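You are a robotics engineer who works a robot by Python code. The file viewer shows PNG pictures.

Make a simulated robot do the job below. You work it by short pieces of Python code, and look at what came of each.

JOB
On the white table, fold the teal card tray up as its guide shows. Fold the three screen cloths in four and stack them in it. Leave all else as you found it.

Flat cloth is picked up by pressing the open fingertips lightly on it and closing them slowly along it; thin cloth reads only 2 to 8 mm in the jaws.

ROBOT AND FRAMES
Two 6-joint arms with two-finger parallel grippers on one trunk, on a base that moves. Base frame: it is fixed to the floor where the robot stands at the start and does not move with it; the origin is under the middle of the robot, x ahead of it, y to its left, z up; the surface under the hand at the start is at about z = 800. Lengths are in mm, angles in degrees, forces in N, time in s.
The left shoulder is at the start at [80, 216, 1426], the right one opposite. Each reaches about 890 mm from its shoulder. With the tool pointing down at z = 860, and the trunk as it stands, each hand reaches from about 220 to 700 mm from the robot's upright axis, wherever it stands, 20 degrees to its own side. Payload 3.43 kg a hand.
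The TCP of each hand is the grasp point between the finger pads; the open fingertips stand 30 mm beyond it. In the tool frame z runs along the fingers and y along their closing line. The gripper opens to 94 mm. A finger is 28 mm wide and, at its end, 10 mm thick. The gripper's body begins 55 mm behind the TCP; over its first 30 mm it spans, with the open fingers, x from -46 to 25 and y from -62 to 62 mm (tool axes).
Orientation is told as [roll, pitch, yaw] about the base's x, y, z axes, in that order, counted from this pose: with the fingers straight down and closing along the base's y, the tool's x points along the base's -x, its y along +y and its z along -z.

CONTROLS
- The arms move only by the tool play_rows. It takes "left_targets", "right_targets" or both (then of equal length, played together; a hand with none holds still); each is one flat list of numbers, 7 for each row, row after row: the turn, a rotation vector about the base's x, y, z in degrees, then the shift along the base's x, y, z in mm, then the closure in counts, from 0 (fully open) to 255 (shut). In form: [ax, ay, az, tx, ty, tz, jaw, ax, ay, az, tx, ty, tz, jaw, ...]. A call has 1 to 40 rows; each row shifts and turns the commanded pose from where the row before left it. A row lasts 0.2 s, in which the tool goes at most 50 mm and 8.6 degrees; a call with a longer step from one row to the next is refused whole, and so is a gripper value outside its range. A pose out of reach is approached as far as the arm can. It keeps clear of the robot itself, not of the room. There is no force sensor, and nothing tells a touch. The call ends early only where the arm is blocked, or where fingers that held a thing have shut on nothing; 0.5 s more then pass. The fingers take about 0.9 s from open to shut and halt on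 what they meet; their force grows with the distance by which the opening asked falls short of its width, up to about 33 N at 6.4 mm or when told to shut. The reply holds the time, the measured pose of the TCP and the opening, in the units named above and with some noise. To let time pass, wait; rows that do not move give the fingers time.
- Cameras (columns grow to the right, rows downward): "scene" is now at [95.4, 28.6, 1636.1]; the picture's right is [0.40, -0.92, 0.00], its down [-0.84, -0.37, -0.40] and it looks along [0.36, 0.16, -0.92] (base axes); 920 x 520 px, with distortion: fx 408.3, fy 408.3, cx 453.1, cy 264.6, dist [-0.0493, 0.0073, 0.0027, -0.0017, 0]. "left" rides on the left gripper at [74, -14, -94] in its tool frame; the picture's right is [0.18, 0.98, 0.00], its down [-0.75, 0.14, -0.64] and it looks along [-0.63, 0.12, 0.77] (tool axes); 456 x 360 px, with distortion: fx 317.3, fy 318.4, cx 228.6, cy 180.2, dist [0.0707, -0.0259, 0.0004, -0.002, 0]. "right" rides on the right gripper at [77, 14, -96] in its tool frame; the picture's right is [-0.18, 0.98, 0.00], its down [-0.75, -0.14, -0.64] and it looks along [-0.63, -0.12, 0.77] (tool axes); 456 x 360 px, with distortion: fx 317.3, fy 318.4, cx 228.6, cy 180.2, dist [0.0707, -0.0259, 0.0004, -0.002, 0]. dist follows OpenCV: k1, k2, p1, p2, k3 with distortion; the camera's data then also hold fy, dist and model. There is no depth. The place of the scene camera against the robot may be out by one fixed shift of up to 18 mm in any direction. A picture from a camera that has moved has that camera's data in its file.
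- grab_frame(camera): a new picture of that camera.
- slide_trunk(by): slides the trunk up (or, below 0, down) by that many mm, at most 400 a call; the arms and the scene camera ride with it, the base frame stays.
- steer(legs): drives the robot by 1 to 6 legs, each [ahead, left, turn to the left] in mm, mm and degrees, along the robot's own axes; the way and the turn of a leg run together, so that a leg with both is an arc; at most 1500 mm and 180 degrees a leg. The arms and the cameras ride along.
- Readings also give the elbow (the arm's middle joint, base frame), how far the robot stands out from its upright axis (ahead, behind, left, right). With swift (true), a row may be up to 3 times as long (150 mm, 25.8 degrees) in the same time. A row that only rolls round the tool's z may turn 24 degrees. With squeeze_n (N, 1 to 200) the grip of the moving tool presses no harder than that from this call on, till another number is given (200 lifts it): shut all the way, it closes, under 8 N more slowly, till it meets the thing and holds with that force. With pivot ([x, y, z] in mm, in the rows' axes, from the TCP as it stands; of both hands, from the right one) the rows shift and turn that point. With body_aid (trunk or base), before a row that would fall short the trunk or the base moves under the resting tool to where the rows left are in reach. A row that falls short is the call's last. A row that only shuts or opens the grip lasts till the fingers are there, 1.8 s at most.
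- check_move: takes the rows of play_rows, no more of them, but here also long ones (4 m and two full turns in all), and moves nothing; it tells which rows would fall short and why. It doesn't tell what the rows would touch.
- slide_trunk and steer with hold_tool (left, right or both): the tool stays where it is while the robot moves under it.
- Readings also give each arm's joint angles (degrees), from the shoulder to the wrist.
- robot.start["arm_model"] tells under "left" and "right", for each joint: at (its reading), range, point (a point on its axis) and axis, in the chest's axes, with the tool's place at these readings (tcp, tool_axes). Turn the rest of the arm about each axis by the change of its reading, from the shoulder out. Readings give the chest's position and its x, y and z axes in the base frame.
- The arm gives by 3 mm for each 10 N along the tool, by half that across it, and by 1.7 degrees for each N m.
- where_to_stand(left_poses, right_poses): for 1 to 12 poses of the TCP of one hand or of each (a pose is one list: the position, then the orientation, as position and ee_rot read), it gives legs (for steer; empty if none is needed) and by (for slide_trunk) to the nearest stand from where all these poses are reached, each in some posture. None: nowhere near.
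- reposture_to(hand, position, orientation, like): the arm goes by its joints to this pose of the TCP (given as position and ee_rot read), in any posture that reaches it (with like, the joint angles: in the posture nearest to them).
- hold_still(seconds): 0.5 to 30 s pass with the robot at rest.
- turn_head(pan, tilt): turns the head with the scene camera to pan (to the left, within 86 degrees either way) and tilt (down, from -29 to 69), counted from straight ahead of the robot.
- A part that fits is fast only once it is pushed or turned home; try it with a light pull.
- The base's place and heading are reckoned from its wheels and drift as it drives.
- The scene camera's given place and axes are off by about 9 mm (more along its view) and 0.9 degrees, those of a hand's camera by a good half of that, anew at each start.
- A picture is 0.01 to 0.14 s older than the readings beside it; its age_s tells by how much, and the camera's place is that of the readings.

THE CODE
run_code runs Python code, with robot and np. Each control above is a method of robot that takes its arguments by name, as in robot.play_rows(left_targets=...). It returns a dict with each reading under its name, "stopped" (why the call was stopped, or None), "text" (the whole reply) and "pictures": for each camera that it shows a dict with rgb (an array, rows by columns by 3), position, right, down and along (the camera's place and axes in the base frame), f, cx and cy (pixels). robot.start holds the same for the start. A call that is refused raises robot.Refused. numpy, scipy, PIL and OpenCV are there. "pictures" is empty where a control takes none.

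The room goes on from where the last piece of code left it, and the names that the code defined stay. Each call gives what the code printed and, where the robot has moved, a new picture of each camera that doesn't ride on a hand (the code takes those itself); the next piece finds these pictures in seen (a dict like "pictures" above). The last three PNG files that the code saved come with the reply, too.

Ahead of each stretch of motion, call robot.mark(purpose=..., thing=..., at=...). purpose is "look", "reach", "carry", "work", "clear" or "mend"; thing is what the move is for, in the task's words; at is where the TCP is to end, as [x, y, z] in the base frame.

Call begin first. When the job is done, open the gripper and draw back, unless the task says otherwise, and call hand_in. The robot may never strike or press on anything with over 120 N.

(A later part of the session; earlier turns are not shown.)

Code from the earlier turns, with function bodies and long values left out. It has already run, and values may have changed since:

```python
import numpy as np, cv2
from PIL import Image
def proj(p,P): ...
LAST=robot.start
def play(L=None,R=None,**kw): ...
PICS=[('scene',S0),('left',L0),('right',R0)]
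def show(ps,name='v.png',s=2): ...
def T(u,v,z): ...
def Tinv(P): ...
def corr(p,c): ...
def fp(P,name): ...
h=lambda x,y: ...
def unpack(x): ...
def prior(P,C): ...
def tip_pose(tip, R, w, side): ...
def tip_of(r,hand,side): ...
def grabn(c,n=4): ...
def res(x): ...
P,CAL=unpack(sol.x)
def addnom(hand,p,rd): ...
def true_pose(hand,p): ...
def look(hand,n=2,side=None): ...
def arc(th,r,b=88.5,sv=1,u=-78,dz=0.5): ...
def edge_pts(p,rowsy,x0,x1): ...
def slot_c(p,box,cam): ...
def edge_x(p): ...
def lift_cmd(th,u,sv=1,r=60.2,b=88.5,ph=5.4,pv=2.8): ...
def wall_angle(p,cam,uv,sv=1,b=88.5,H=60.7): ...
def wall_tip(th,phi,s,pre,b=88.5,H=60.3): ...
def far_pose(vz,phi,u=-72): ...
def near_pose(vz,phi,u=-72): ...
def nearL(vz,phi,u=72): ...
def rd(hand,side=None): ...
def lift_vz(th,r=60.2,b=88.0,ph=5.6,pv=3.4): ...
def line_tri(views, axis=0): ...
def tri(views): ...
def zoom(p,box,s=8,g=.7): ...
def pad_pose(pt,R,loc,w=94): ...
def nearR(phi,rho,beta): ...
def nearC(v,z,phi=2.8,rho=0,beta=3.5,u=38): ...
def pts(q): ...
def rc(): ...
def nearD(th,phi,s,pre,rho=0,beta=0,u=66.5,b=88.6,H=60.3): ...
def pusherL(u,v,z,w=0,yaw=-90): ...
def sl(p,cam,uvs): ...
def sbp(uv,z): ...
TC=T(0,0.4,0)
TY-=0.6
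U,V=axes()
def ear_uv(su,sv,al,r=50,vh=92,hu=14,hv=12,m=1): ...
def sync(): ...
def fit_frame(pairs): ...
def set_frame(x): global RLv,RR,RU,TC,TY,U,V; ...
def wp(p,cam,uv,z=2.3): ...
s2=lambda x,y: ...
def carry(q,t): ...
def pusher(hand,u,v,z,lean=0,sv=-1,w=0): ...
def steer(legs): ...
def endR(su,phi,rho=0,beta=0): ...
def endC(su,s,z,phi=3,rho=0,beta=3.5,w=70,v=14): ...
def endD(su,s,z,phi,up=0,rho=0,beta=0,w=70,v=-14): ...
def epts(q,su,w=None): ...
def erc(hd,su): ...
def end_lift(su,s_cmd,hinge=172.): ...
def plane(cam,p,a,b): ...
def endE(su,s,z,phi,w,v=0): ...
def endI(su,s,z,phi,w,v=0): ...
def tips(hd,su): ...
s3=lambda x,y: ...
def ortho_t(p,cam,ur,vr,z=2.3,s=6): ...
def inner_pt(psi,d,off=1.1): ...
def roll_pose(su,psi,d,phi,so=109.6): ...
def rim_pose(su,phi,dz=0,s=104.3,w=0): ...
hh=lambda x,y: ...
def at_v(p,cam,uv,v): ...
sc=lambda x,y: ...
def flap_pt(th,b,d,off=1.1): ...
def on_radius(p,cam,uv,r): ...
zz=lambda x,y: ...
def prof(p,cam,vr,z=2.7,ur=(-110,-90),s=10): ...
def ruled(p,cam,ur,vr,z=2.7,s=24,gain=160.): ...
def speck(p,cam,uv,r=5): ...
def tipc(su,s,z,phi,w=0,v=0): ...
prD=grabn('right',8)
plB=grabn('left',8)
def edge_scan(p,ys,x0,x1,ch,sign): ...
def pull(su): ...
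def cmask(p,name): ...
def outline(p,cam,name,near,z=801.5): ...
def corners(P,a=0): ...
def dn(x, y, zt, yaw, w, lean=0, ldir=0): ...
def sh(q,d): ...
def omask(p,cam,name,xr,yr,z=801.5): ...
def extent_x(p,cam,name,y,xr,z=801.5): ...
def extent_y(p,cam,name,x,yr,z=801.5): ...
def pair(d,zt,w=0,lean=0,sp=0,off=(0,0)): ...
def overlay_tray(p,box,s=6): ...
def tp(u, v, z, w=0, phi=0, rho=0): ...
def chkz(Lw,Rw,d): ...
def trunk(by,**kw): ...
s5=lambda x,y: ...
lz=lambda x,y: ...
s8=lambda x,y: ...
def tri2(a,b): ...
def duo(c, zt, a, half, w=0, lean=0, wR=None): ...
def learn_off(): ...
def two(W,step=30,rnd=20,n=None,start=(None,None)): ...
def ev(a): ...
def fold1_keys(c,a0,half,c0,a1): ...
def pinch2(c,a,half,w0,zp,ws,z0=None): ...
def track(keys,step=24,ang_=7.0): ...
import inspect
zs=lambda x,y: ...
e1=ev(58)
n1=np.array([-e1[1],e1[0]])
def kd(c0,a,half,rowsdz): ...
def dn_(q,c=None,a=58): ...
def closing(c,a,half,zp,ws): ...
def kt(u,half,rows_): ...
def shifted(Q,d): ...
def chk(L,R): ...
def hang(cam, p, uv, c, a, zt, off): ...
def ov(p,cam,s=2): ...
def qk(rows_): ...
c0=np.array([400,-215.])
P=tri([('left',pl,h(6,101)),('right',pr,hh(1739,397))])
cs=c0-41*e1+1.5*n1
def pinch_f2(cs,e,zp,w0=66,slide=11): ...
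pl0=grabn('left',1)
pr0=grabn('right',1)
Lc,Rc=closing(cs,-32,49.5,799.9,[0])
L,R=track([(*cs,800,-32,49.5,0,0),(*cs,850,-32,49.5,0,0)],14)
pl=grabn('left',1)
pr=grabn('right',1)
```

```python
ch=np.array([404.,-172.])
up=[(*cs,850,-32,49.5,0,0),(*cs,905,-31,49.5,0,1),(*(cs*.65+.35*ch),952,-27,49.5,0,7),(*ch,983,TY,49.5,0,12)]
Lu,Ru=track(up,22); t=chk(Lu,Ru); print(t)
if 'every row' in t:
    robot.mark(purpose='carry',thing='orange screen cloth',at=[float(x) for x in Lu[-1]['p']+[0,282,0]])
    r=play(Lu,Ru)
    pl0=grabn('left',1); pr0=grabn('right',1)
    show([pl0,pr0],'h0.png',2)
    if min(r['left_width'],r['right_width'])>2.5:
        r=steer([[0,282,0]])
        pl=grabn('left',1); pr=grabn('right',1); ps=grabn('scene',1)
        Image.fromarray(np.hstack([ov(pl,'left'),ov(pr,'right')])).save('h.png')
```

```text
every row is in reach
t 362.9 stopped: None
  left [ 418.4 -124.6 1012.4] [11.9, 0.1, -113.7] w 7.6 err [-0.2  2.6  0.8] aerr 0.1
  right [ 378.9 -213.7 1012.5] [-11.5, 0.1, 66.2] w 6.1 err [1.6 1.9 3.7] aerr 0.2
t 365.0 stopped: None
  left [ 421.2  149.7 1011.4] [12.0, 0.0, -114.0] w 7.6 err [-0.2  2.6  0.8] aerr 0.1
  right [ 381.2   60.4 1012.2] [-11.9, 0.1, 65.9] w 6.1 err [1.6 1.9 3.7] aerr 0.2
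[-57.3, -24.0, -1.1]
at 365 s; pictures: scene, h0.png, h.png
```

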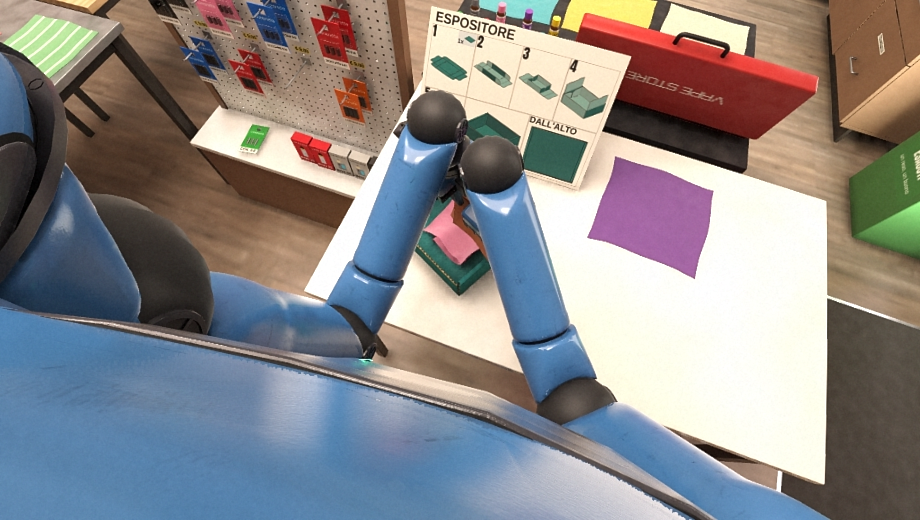

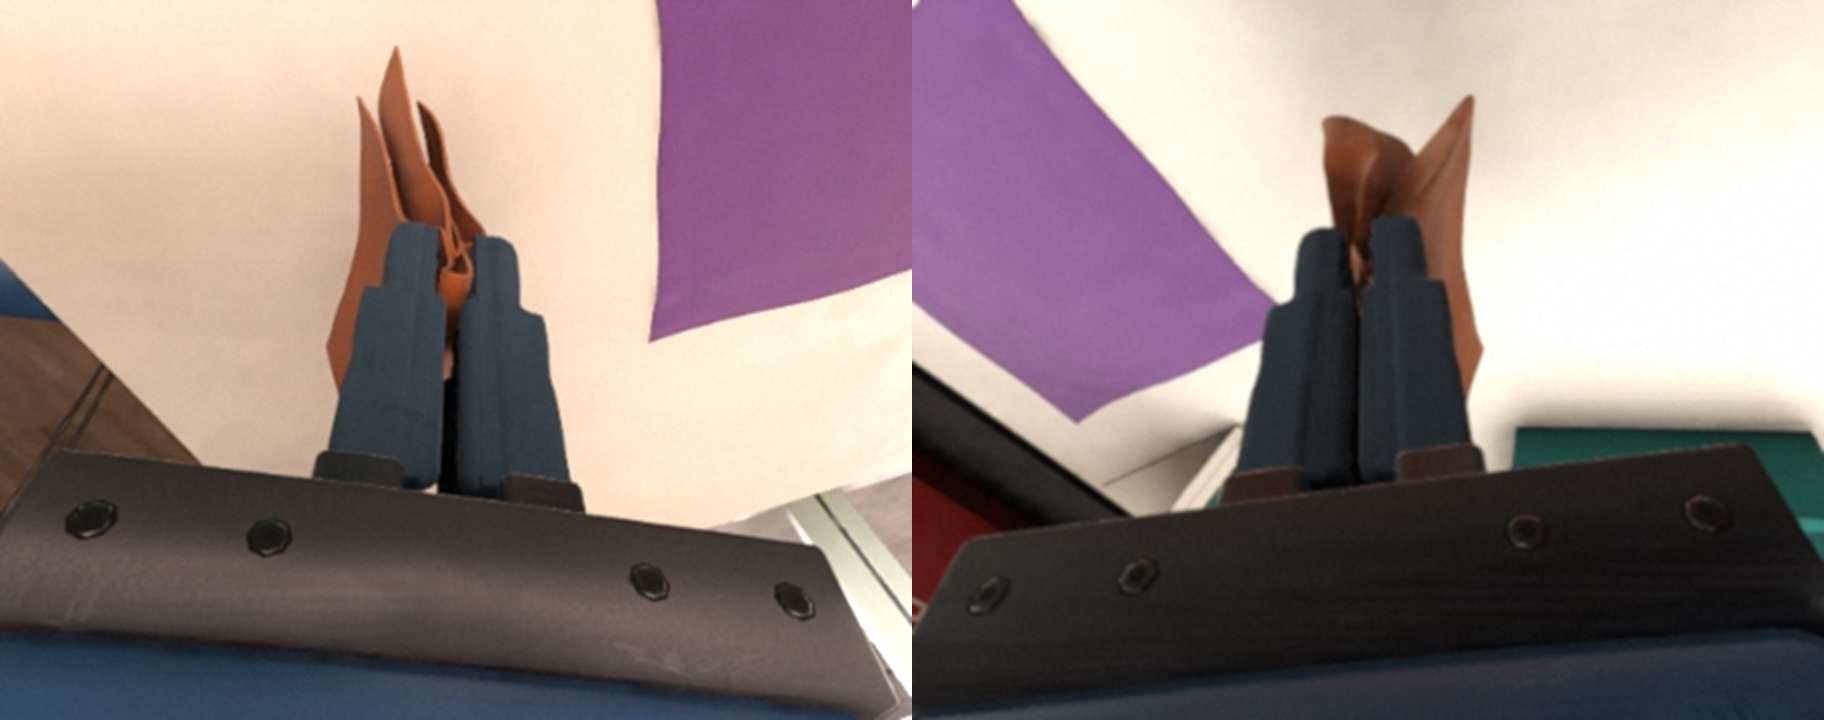

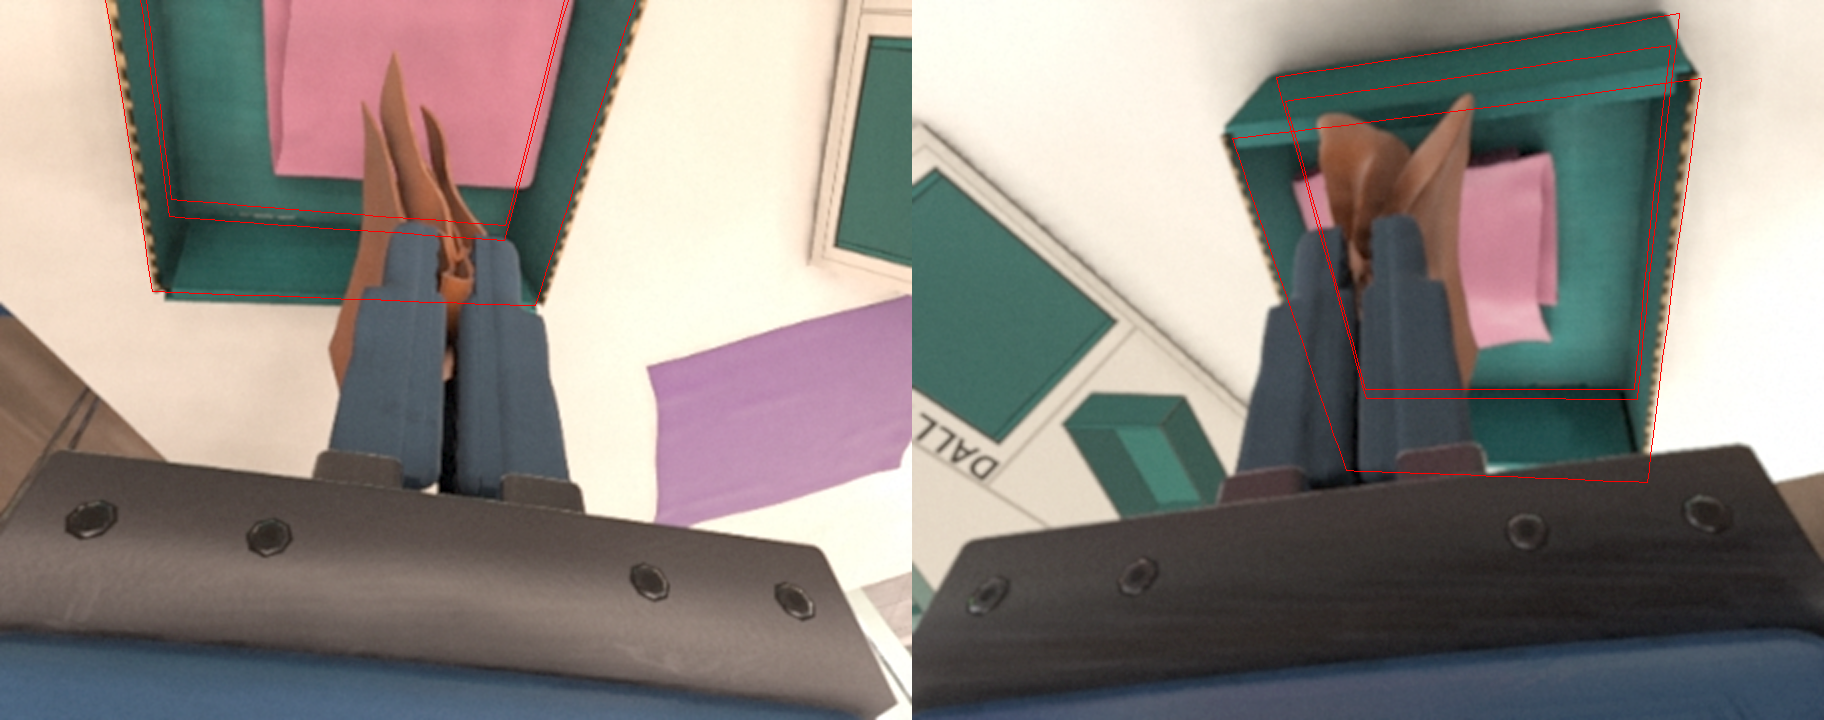

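```python
from scipy.optimize import least_squares
def fit_tray(obs):
    x0=np.array([TC[0],TC[1],TY])
    def f(x):
        t=np.radians(x[2]); Vv=np.array([np.cos(t),np.sin(t),0]); Uu=np.array([-np.sin(t),np.cos(t),0]); res=[]
        for cam,p,uv,(u,v,z) in obs:
            P=np.array([x[0],x[1],800])+u*Uu+v*Vv+[0,0,z]; res+=list(proj(corr(p,CAL[cam]),[P])[0]-uv)
        return res
    s=least_squares(f,x0); print(s.x.round(1),np.round(s.fun,1)); return s.x
Image.fromarray(np.vstack([np.hstack([zoom(pl,(60,90,300,170),3,.6),zoom(pr,(140,0,400,80),3,.6)])])).save('z.png')
cur=(np.array(LAST['left_position'])+np.array(LAST['right_position']))[:2]/2+30*np.sin(np.radians(12))*V[:2]
for off in (58,64): print('L',[hang('left',pl,h(*q),cur,TY,983,off) for q in ((363,101),(422,106))])
for off in (72,78): print('L inner',hang('left',pl,h(394,52),cur,TY,983,off))
for off in (-48,-54): print('R',[hang('right',pr,hh(*q),cur,TY,983,off) for q in ((1471,94),(1320,120),(1385,135))])
P=tri([('left',pl,h(329,348)),('right',pr,hh(1471,94))]); print('near fold corner',dn_(P,cur,TY),983-P[2])
P=tri([('left',pl,h(363,101)),('right',pr,hh(1477,349))]); print('near open corner',dn_(P,cur,TY),983-P[2])
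for nm,v in dict(NR=[('left',pl,h(277,175)),('right',pr,hh(1551,154))],FR=[('left',pl,h(531,186)),('right',pr,hh(1294,183))]).items(): print('pink',nm,np.round(Tinv(tri(v)),1))
for nm,(cam,p,uv,z) in dict(a=('left',pl,h(157,291),63),b=('left',pl,h(545,301),63),c=('right',pr,hh(1227,137),63),d=('right',pr,hh(1695,76),63),e=('right',pr,hh(1274,77),.4),f=('right',pr,hh(1665,11),.4),g=('right',pr,hh(1648,450),63),i=('left',pl,h(112,0),63),j=('left',pl,h(641,0),63)).items():
    print(nm,np.round(Tinv(wp(p,cam,uv,z)),1))
```

```text
L [array([-12.9,  58. ,  71.9]), array([ 5.9, 58. , 74. ])]
L [array([-15. ,  64. ,  54.7]), array([ 2.3, 64. , 56.7])]
L inner [-4.5 72.  75.4]
L inner [-8.  78.  53.6]
R [array([-11.2, -48. , 129.1]), array([ 49.5, -48. , 122.2]), array([ 17.7, -48. ,  99.2])]
R [array([-13.2, -54. , 111.9]), array([ 43.3, -54. , 105.4]), array([ 13.7, -54. ,  84. ])]
near fold corner [-15.6 -60. ] 94.63904663208814
near open corner [-9.2 50.6] 92.79133893909386
pink NR [-69.6 -38.6  27.8]
pink FR [-65.7  86.8  22.7]
a [-111.5  -86.9   63. ]
b [-108.5   94.9   63. ]
c [-107.3   92.2   63. ]
d [-107.5  -86.8   63. ]
e [-110.2   90.4    0.4]
f [-112.   -84.1    0.4]
g [ 86.5 -87.5  63. ]
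i [  0.9 -87.1  63. ]
j [28.  92.8 63. ]
at 365 s; pictures: z.png
```

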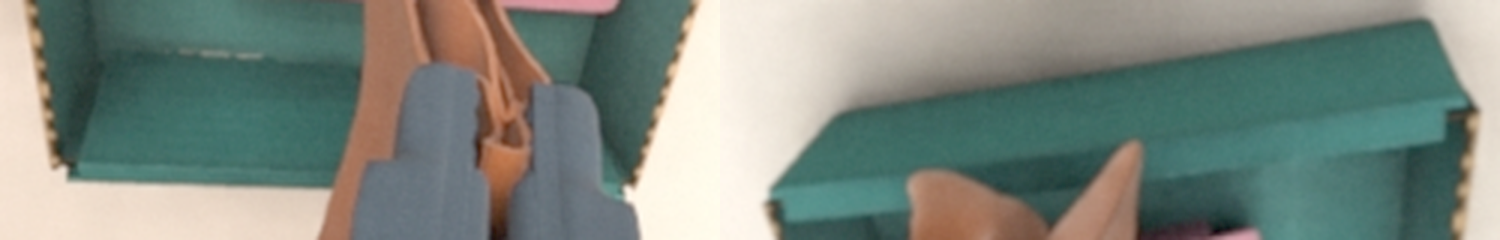

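```python
k=[(*cur,983,TY,49.5,0,12)]+kt(-1,49.5,[(40,978,0,10),(48,948,0,6),(72,922,0,4),(52,908,0,6),(14,890,0,10),(-5,873,0,12)])
L,R=track(k,17,7)
k2=kt(-1,49.5,[(-5,873,0,12),(-30,846,0,14),(-38,826,0,15)]); L2,R2=track(k2,15,7)
t=chk(L+L2,R+R2); print(len(L),t)
if 'every row' in t:
    robot.mark(purpose='carry',thing='orange screen cloth',at=[float(x) for x in L2[-1]['p']])
    r=play(L,R)
    pl=grabn('left',1); pr=grabn('right',1)
    g=lambda p:((p['rgb']/255.)**.7*255).astype(np.uint8)
    show([g(pl),g(pr)],'h.png',2)
```

```text
15 every row is in reach
t 368.7 stopped: None
  left [440.4 203.9 903. ] [11.7, 0.3, -113.6] w 7.6 err [ 0.4 -0.8  1.4] aerr 0.4
  right [400.4 115.2 902.6] [-11.2, 0.0, 66.3] w 6.1 err [ 1.7 -1.1  3.8] aerr 0.5
at 369 s; pictures: scene, h.png
```

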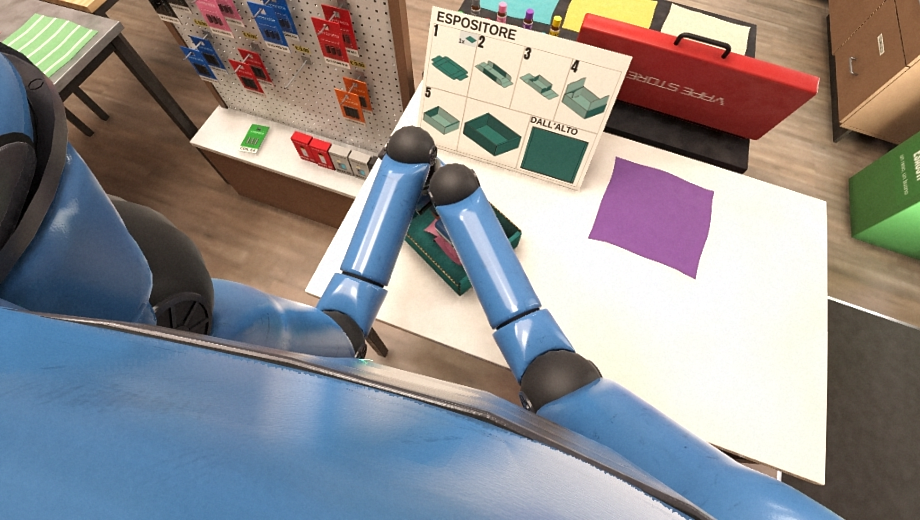

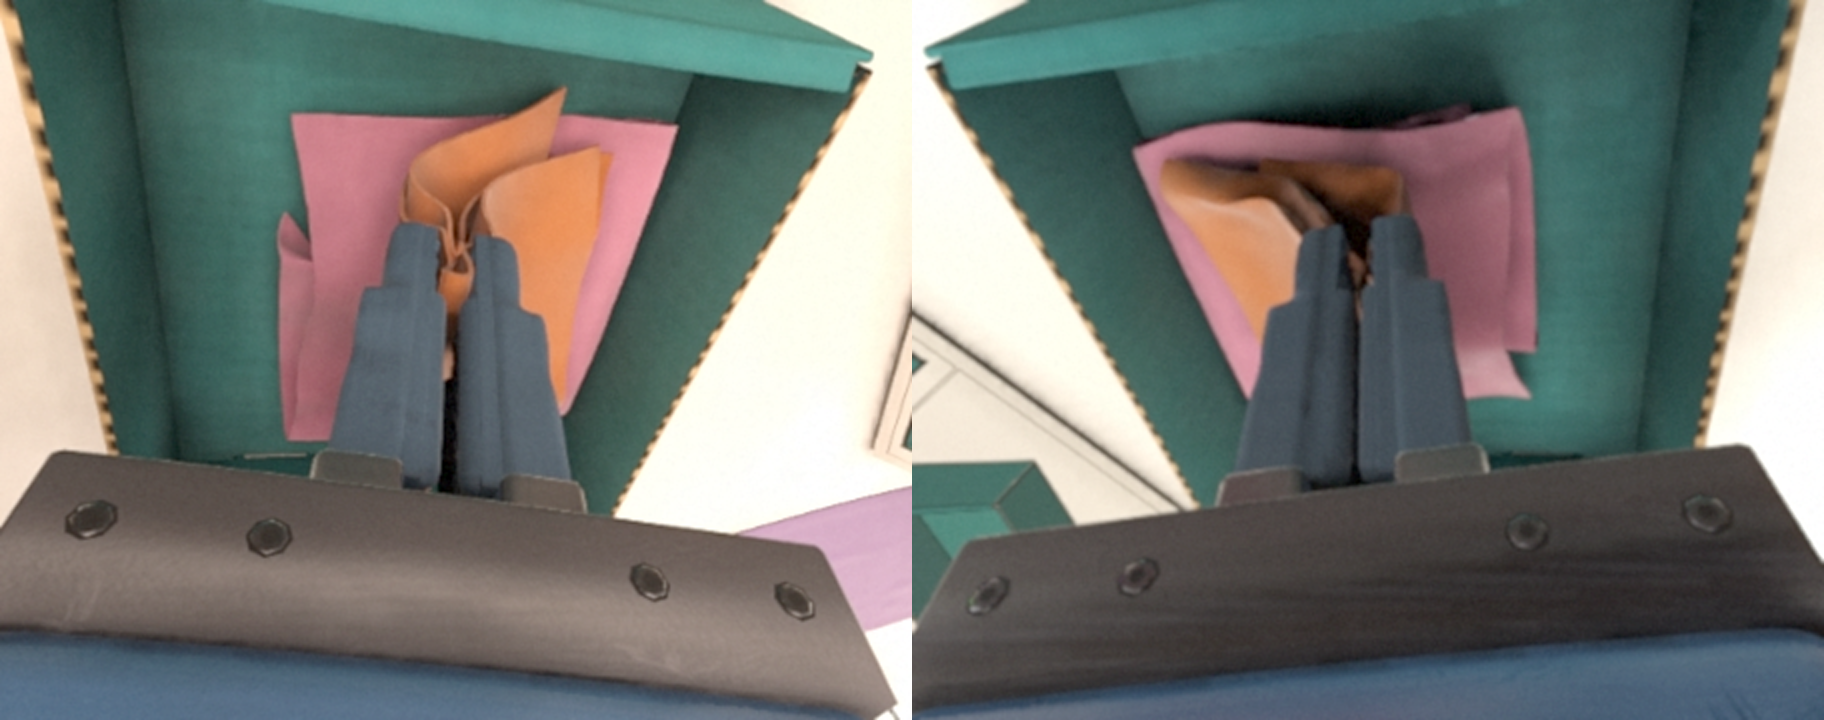

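```python
for nm,(cam,p,uv,z) in dict(lowL=('left',pl,h(566,88),15),upL=('left',pl,h(598,147),19),upL2=('left',pl,h(613,153),18),lowR=('right',pr,hh(1260,159),22),upR=('right',pr,hh(1162,163),26)).items():
    print(nm,np.round(Tinv(wp(p,cam,uv,z)),1))
k2=kt(-1,49.5,[(-5,873,0,12),(-31,847,0,14),(-42,827,0,15)]); L2,R2=track(k2,15,7)
r=play(L2,R2)
pl=grabn('left',1); pr=grabn('right',1)
show([g(pl),g(pr)],'h.png',2)
```

```text
lowL [74.2 40.2 15. ]
upL [59.3 54.8 19. ]
upL2 [57.6 61.2 18. ]
lowR [-61.6  39.4  22. ]
upR [-65.   70.2  26. ]
t 370.3 stopped: None
  left [404.4 219.2 856.6] [14.7, 0.2, -113.6] w 7.6 err [-0.3 -0.9  1.3] aerr 0.3
  right [364.8 130.3 856.4] [-14.3, -0.3, 66.4] w 6.1 err [ 1.4 -1.4  3.9] aerr 0.6
at 370 s; pictures: scene, h.png
```

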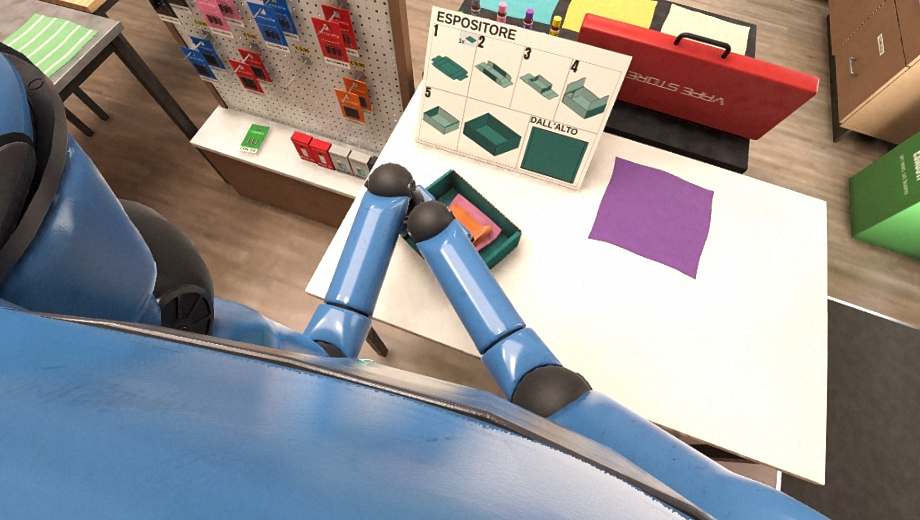

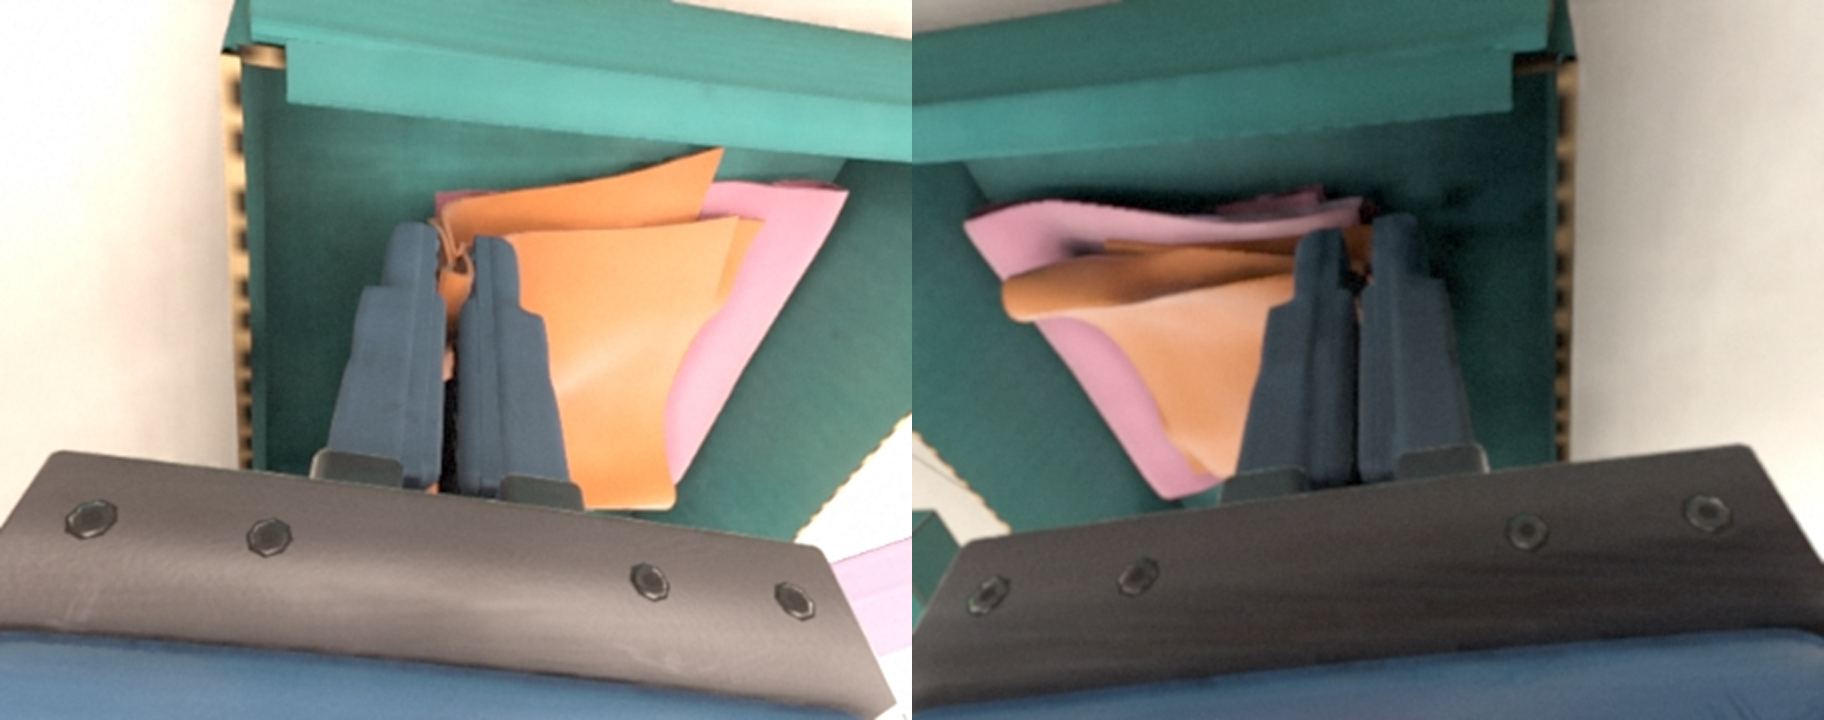

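```python
P=tri([('left',pl,h(674,500)),('right',pr,hh(1005,300))]); print('roll end',np.round(Tinv(P),1))
P=tri([('left',pl,h(738,216)),('right',pr,hh(1212,478))]); print('up L',np.round(Tinv(P),1))
P=tri([('left',pl,h(848,191)),('right',pr,hh(1165,500))]); print('pink FL',np.round(Tinv(P),1))
ps=grabn('scene',3); pr=grabn('right',3)
Image.fromarray(np.hstack([zoom(ps,(430,175,530,275),7,1.),zoom(pr,(10,80,240,255),4,.7)])).save('z.png')
```

```text
roll end [-50.1  65.8  35.7]
up L [56.4 51.  13.2]
pink FL [68.7 77.1 18.2]
at 370 s; pictures: z.png
```

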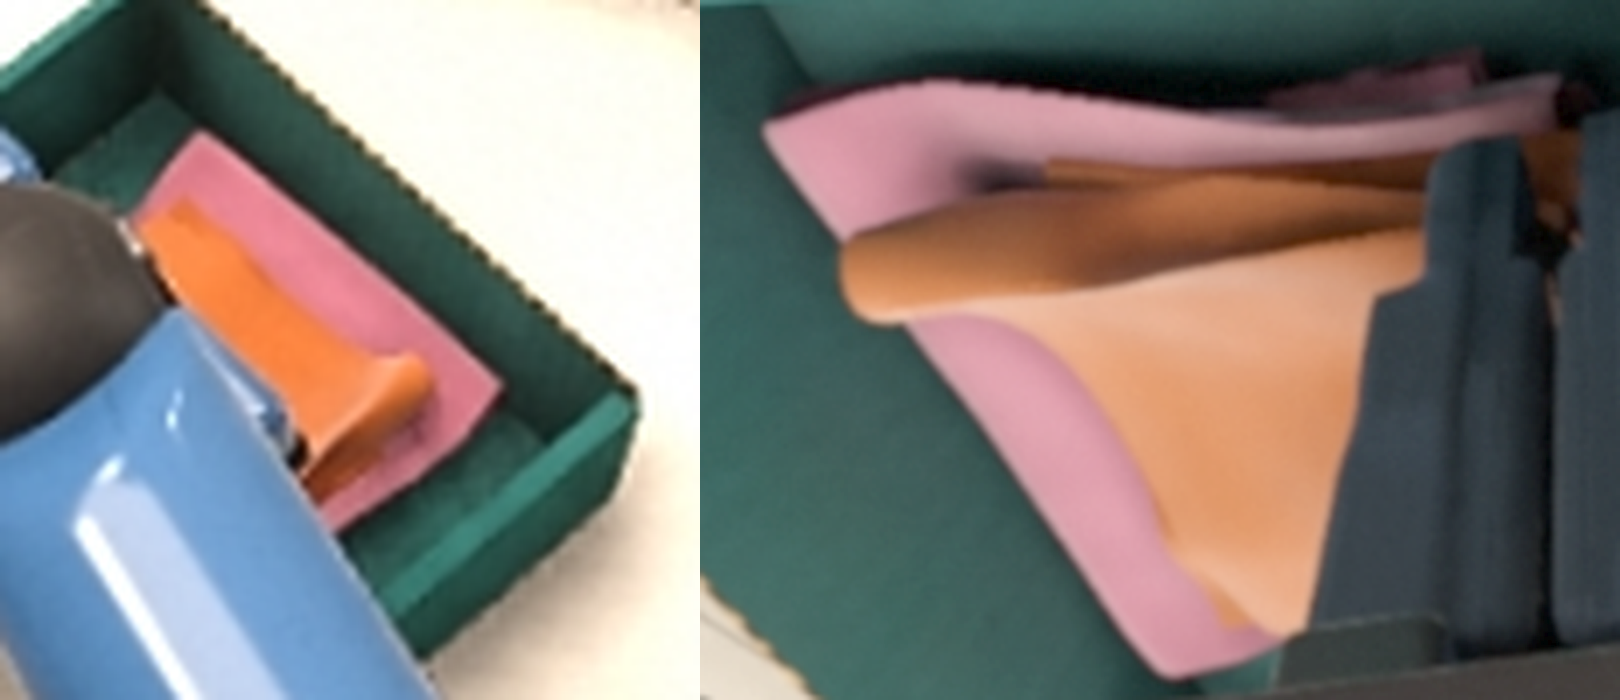

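```python
L,R=qk(kt(-1,49.5,[(-42,827,18,15),(-48,825,18,9),(-55,824,18,3),(-59,826,18,-1),(-60,838,18,-2),(-59,858,18,-2),(-54,882,18,-1)]))
L2_,R2_=qk(kt(-1,51,[(-42,900,20,1),(-25,910,22,3)]))
t=chk(L+L2_,R+R2_); print(t)
robot.mark(purpose='clear',thing='orange screen cloth',at=[float(x) for x in L2_[-1]['p']])
r=play(L+L2_,R+R2_)
pl=grabn('left',2); pr=grabn('right',2)
show([g(pl),g(pr)],'h.png',2)
```

```text
every row is in reach
t 377.7 stopped: None
  left [426.  212.2 941. ] [2.8, 0.1, -113.7] w 22.3 err [-0.5  0.   1.7] aerr 0.2
  right [385.1 120.5 940.7] [-2.3, -0.1, 66.0] w 22.0 err [ 1.1 -0.5  4.2] aerr 0.4
at 378 s; pictures: scene, h.png
```

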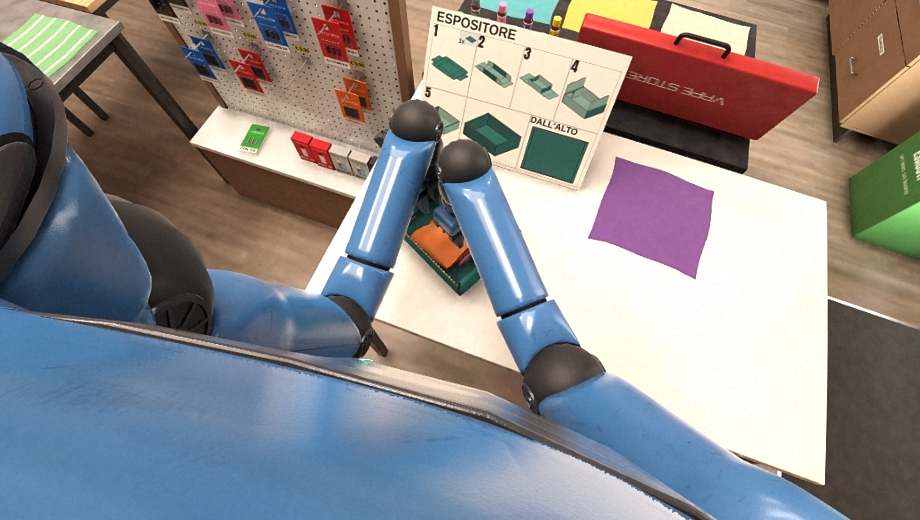

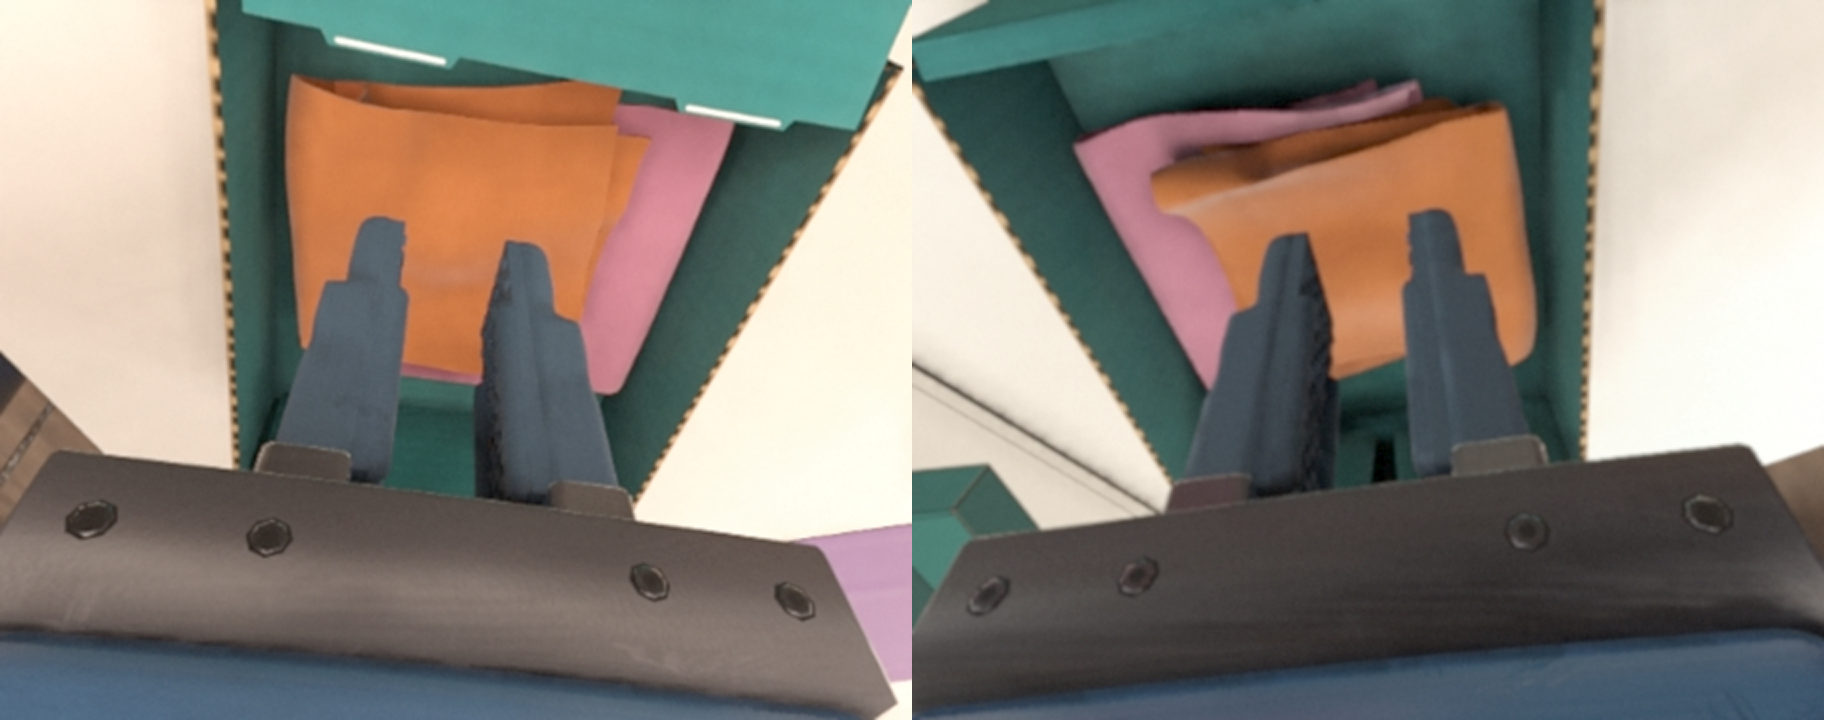

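```python
import linecache
ks=[k for k in linecache.cache if not k.endswith('.py')]
print(len(ks),ks[:3],ks[-3:])
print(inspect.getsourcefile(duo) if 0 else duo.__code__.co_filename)
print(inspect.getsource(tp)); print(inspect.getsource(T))
ps=grabn('scene',3); pl=grabn('left',3); pr=grabn('right',3)
Image.fromarray(zoom(ps,(360,130,540,310),5,.9)).save('z.png')
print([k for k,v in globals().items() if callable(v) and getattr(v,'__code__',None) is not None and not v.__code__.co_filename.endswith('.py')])
```

```text
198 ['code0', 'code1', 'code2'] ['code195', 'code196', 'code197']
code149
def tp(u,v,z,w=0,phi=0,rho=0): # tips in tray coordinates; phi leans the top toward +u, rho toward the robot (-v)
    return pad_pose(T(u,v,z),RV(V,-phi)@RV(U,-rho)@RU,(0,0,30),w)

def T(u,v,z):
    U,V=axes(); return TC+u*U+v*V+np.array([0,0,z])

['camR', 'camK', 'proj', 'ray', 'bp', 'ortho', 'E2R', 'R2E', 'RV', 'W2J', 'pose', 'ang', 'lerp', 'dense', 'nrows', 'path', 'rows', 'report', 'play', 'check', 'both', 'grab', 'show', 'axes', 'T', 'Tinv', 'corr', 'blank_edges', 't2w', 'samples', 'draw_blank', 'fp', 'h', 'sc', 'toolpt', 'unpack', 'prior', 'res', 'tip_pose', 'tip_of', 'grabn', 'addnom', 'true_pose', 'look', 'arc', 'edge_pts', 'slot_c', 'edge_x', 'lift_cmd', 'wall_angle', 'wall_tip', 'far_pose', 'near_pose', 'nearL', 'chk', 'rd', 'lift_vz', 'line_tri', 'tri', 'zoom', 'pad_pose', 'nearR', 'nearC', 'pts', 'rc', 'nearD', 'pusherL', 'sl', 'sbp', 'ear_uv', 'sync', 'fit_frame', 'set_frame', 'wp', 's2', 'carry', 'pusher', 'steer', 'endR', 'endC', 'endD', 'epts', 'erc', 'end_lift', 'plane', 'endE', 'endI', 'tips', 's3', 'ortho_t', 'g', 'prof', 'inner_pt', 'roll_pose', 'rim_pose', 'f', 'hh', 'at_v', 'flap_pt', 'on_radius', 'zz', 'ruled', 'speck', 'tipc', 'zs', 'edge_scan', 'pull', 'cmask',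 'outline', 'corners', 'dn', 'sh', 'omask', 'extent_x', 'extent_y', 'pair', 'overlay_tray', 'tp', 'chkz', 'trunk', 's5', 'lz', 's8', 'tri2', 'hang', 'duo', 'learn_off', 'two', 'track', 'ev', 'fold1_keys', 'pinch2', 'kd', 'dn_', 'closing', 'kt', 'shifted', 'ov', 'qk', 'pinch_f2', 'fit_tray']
at 378 s; pictures: z.png
```

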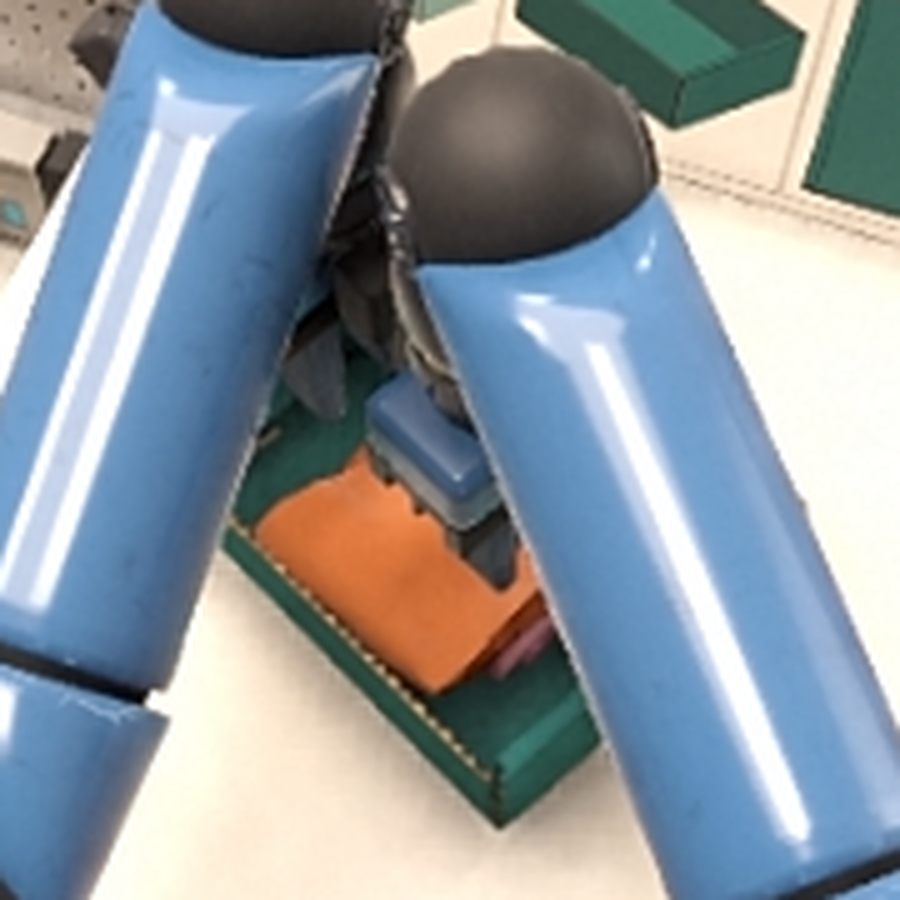

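```python
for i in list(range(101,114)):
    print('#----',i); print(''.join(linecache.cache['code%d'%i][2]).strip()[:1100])
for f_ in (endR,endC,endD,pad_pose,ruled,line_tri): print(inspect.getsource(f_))
Image.fromarray(np.hstack([zoom(pl,(100,0,456,110),4,.8)])).save('z.png')
Image.fromarray(np.hstack([zoom(pr,(120,170,360,250),6,.45)])).save('z2.png')
```

```text
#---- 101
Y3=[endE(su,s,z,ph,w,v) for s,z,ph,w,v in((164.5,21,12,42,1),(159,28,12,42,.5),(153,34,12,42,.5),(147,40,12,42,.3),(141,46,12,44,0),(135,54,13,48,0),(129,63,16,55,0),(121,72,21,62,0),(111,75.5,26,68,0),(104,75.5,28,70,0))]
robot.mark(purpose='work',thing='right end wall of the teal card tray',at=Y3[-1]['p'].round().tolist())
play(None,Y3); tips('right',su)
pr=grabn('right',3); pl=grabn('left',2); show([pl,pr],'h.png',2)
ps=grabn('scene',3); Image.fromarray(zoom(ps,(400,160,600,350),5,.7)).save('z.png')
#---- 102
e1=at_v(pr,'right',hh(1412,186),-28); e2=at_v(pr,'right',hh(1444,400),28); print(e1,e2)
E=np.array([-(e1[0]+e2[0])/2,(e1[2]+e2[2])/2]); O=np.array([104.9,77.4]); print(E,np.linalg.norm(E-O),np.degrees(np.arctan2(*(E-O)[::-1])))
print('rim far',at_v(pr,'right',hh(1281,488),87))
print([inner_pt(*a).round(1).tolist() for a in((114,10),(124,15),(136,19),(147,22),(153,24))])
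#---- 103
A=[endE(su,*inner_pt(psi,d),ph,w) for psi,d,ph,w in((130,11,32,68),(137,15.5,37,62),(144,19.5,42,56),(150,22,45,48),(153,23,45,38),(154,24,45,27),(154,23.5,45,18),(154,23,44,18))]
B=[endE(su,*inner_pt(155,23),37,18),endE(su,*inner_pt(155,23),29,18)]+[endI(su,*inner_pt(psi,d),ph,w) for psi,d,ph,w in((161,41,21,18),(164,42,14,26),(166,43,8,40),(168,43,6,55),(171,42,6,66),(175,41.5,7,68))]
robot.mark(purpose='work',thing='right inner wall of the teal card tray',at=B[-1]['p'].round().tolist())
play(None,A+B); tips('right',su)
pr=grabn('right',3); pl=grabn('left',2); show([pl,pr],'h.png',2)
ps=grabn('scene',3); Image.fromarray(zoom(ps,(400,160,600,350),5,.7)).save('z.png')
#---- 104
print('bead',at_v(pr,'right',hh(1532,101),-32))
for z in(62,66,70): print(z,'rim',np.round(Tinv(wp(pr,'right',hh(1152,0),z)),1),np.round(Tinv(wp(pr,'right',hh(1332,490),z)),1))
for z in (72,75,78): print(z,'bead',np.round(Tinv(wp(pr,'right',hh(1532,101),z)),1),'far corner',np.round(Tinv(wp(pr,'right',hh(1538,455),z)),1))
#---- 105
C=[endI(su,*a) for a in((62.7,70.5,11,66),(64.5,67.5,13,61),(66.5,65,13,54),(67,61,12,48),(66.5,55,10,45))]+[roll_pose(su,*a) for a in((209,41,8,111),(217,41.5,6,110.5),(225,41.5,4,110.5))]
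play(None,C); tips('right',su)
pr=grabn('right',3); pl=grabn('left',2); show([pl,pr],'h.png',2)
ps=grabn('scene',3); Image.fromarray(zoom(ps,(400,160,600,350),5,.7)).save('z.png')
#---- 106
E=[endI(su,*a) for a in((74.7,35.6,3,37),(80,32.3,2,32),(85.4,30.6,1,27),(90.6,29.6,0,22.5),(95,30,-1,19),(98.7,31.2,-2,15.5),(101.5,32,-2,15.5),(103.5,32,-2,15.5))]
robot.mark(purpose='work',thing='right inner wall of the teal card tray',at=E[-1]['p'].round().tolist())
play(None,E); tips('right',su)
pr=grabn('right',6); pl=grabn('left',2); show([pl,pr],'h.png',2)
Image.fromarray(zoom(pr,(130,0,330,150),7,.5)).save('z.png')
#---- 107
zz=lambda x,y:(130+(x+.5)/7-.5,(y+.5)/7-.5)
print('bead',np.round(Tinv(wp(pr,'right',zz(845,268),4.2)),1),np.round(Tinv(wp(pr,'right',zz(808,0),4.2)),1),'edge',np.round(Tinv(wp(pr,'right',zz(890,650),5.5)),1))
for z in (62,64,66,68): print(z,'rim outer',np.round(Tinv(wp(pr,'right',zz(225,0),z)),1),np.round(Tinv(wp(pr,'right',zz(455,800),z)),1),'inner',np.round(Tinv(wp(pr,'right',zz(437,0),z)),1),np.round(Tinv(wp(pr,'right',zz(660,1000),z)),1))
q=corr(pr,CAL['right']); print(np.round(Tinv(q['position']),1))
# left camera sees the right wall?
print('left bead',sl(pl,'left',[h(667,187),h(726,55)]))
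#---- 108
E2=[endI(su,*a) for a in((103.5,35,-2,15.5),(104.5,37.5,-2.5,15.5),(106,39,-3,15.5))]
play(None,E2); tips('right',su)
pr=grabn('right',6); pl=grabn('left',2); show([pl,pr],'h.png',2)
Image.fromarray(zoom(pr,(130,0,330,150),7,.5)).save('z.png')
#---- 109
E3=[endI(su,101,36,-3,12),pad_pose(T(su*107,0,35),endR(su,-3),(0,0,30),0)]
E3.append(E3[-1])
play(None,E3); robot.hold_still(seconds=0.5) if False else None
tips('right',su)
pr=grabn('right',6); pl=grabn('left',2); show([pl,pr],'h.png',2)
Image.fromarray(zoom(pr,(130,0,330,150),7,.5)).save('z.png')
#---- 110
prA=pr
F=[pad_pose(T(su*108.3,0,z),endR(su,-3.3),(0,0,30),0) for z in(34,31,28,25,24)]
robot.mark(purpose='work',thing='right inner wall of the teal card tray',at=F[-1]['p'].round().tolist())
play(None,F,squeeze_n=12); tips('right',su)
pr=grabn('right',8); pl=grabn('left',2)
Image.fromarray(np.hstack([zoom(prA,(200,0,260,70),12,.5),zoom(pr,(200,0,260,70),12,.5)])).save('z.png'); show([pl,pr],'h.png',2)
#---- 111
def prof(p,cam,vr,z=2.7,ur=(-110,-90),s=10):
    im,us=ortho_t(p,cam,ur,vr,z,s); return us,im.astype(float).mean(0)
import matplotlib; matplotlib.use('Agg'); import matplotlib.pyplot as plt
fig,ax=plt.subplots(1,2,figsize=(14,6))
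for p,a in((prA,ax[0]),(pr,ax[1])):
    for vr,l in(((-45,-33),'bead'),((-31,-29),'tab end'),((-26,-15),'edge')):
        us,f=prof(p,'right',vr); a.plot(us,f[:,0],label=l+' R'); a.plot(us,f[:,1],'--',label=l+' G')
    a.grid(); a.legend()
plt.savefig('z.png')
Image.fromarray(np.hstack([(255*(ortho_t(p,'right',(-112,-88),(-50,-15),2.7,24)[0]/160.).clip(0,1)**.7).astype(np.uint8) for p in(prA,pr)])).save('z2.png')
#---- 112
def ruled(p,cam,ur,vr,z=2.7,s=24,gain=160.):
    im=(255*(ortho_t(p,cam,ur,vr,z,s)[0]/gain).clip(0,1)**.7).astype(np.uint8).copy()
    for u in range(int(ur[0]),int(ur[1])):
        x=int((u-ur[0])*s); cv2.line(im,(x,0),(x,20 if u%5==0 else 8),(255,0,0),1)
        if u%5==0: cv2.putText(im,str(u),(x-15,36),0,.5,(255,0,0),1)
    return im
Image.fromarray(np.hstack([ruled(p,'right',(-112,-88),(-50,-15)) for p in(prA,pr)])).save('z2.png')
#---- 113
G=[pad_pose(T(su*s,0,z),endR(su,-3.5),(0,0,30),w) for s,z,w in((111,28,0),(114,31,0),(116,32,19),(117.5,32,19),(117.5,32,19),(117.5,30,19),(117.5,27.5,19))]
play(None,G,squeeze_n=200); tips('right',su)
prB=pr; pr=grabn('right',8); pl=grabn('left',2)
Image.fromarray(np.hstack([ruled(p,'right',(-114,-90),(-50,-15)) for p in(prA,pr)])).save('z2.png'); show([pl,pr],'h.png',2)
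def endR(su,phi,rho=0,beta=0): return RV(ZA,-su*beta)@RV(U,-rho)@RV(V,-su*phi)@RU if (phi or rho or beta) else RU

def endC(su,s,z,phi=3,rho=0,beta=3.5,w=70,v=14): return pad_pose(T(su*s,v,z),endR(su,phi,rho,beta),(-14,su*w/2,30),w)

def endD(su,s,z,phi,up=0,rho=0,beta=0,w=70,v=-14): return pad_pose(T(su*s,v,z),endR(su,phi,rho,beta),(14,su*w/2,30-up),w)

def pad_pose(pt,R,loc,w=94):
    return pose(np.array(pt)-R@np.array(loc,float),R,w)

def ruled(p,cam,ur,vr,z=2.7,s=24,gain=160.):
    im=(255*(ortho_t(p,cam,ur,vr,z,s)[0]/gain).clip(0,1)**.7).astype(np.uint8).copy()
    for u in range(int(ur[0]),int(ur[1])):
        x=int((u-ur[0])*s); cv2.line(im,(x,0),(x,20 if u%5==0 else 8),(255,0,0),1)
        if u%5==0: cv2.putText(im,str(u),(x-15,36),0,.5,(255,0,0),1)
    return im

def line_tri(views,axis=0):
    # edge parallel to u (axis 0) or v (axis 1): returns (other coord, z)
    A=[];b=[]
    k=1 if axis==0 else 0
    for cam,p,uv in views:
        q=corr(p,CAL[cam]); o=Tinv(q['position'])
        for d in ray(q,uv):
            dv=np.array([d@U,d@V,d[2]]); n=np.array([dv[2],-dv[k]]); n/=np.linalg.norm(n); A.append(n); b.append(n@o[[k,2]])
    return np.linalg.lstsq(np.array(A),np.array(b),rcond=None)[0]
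at 378 s; pictures: z.png, z2.png
```

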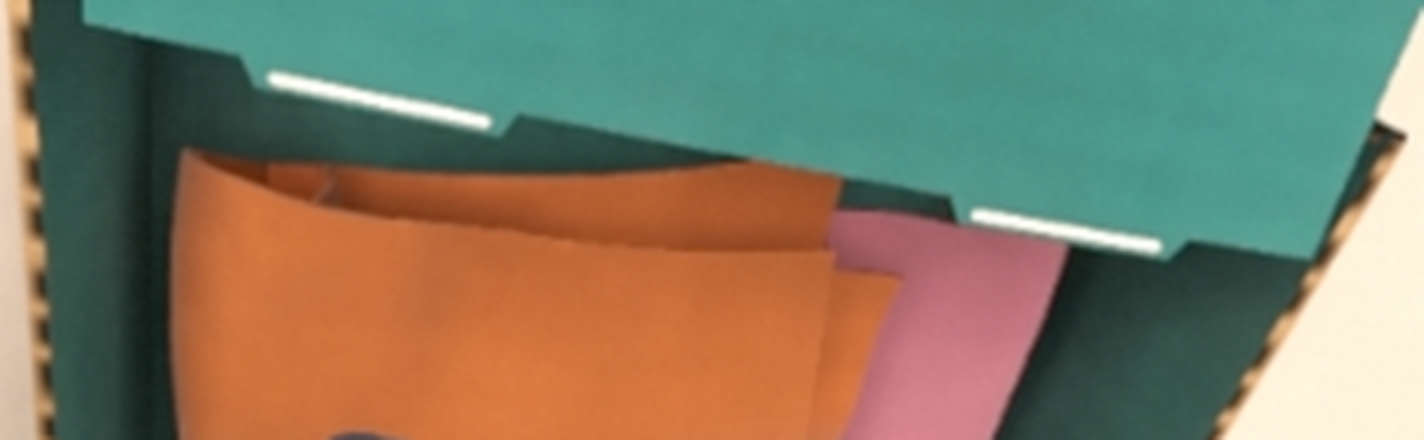

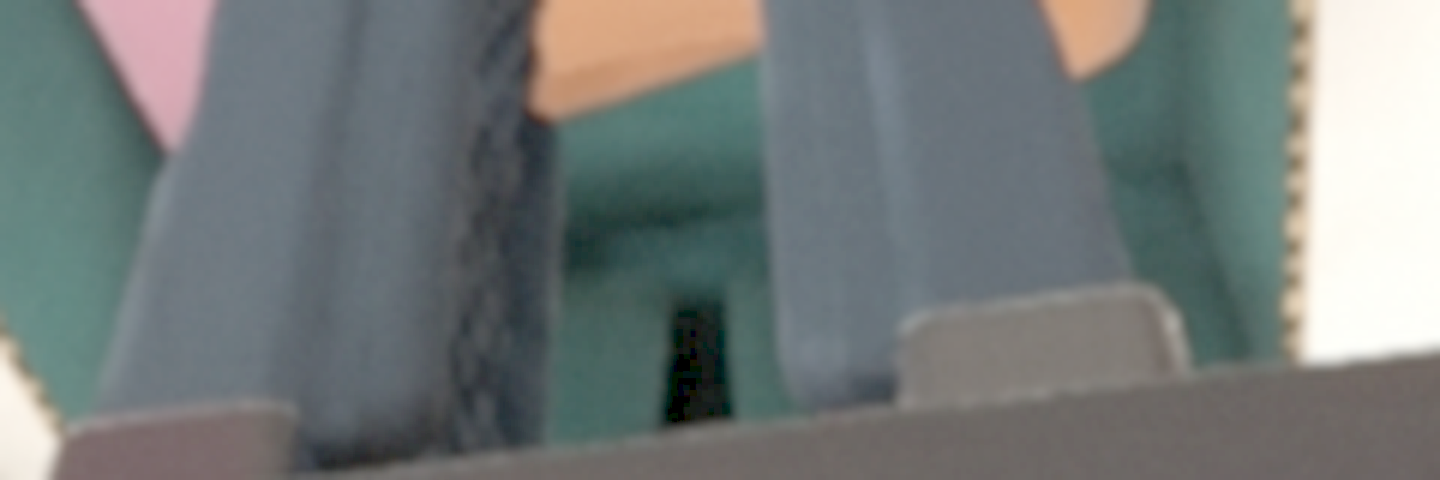

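```python
print(len(PICS))
for nm in ('plA','plB','prA','prC','prD'):
    p=globals()[nm]; print(nm,np.round(Tinv(p['position']),1))
show([((plB['rgb']/255.)**.6*255).astype(np.uint8),((prD['rgb']/255.)**.6*255).astype(np.uint8)],'h.png',2)
idx=[i for i,(c,p) in enumerate(PICS) if p is plB][0]; print(idx,[(c,np.round(Tinv(p['position'])).tolist()) for c,p in PICS[idx:idx+8]])
pL2=PICS[idx+2][1]; pR2=PICS[idx+3][1]
show([((pL2['rgb']/255.)**.6*255).astype(np.uint8),((pR2['rgb']/255.)**.6*255).astype(np.uint8)],'h2.png',2)
```

```text
308
plA [ 53.4 -77.4 126.7]
plB [ 60.4 -75.8 187.1]
prA [-91.  -77.6 163.7]
prC [-69.7 -77.  195.8]
prD [-70.1 -77.4 188. ]
159 [('left', [60.0, -76.0, 187.0]), ('right', [-71.0, -77.0, 189.0]), ('left', [95.0, -76.0, 177.0]), ('right', [-99.0, -75.0, 180.0]), ('scene', [-276.0, -307.0, 836.0]), ('left', [35.0, -85.0, 220.0]), ('right', [-276.0, 69.0, 222.0]), ('scene', [-276.0, -307.0, 836.0])]
at 378 s; pictures: h.png, h2.png
```

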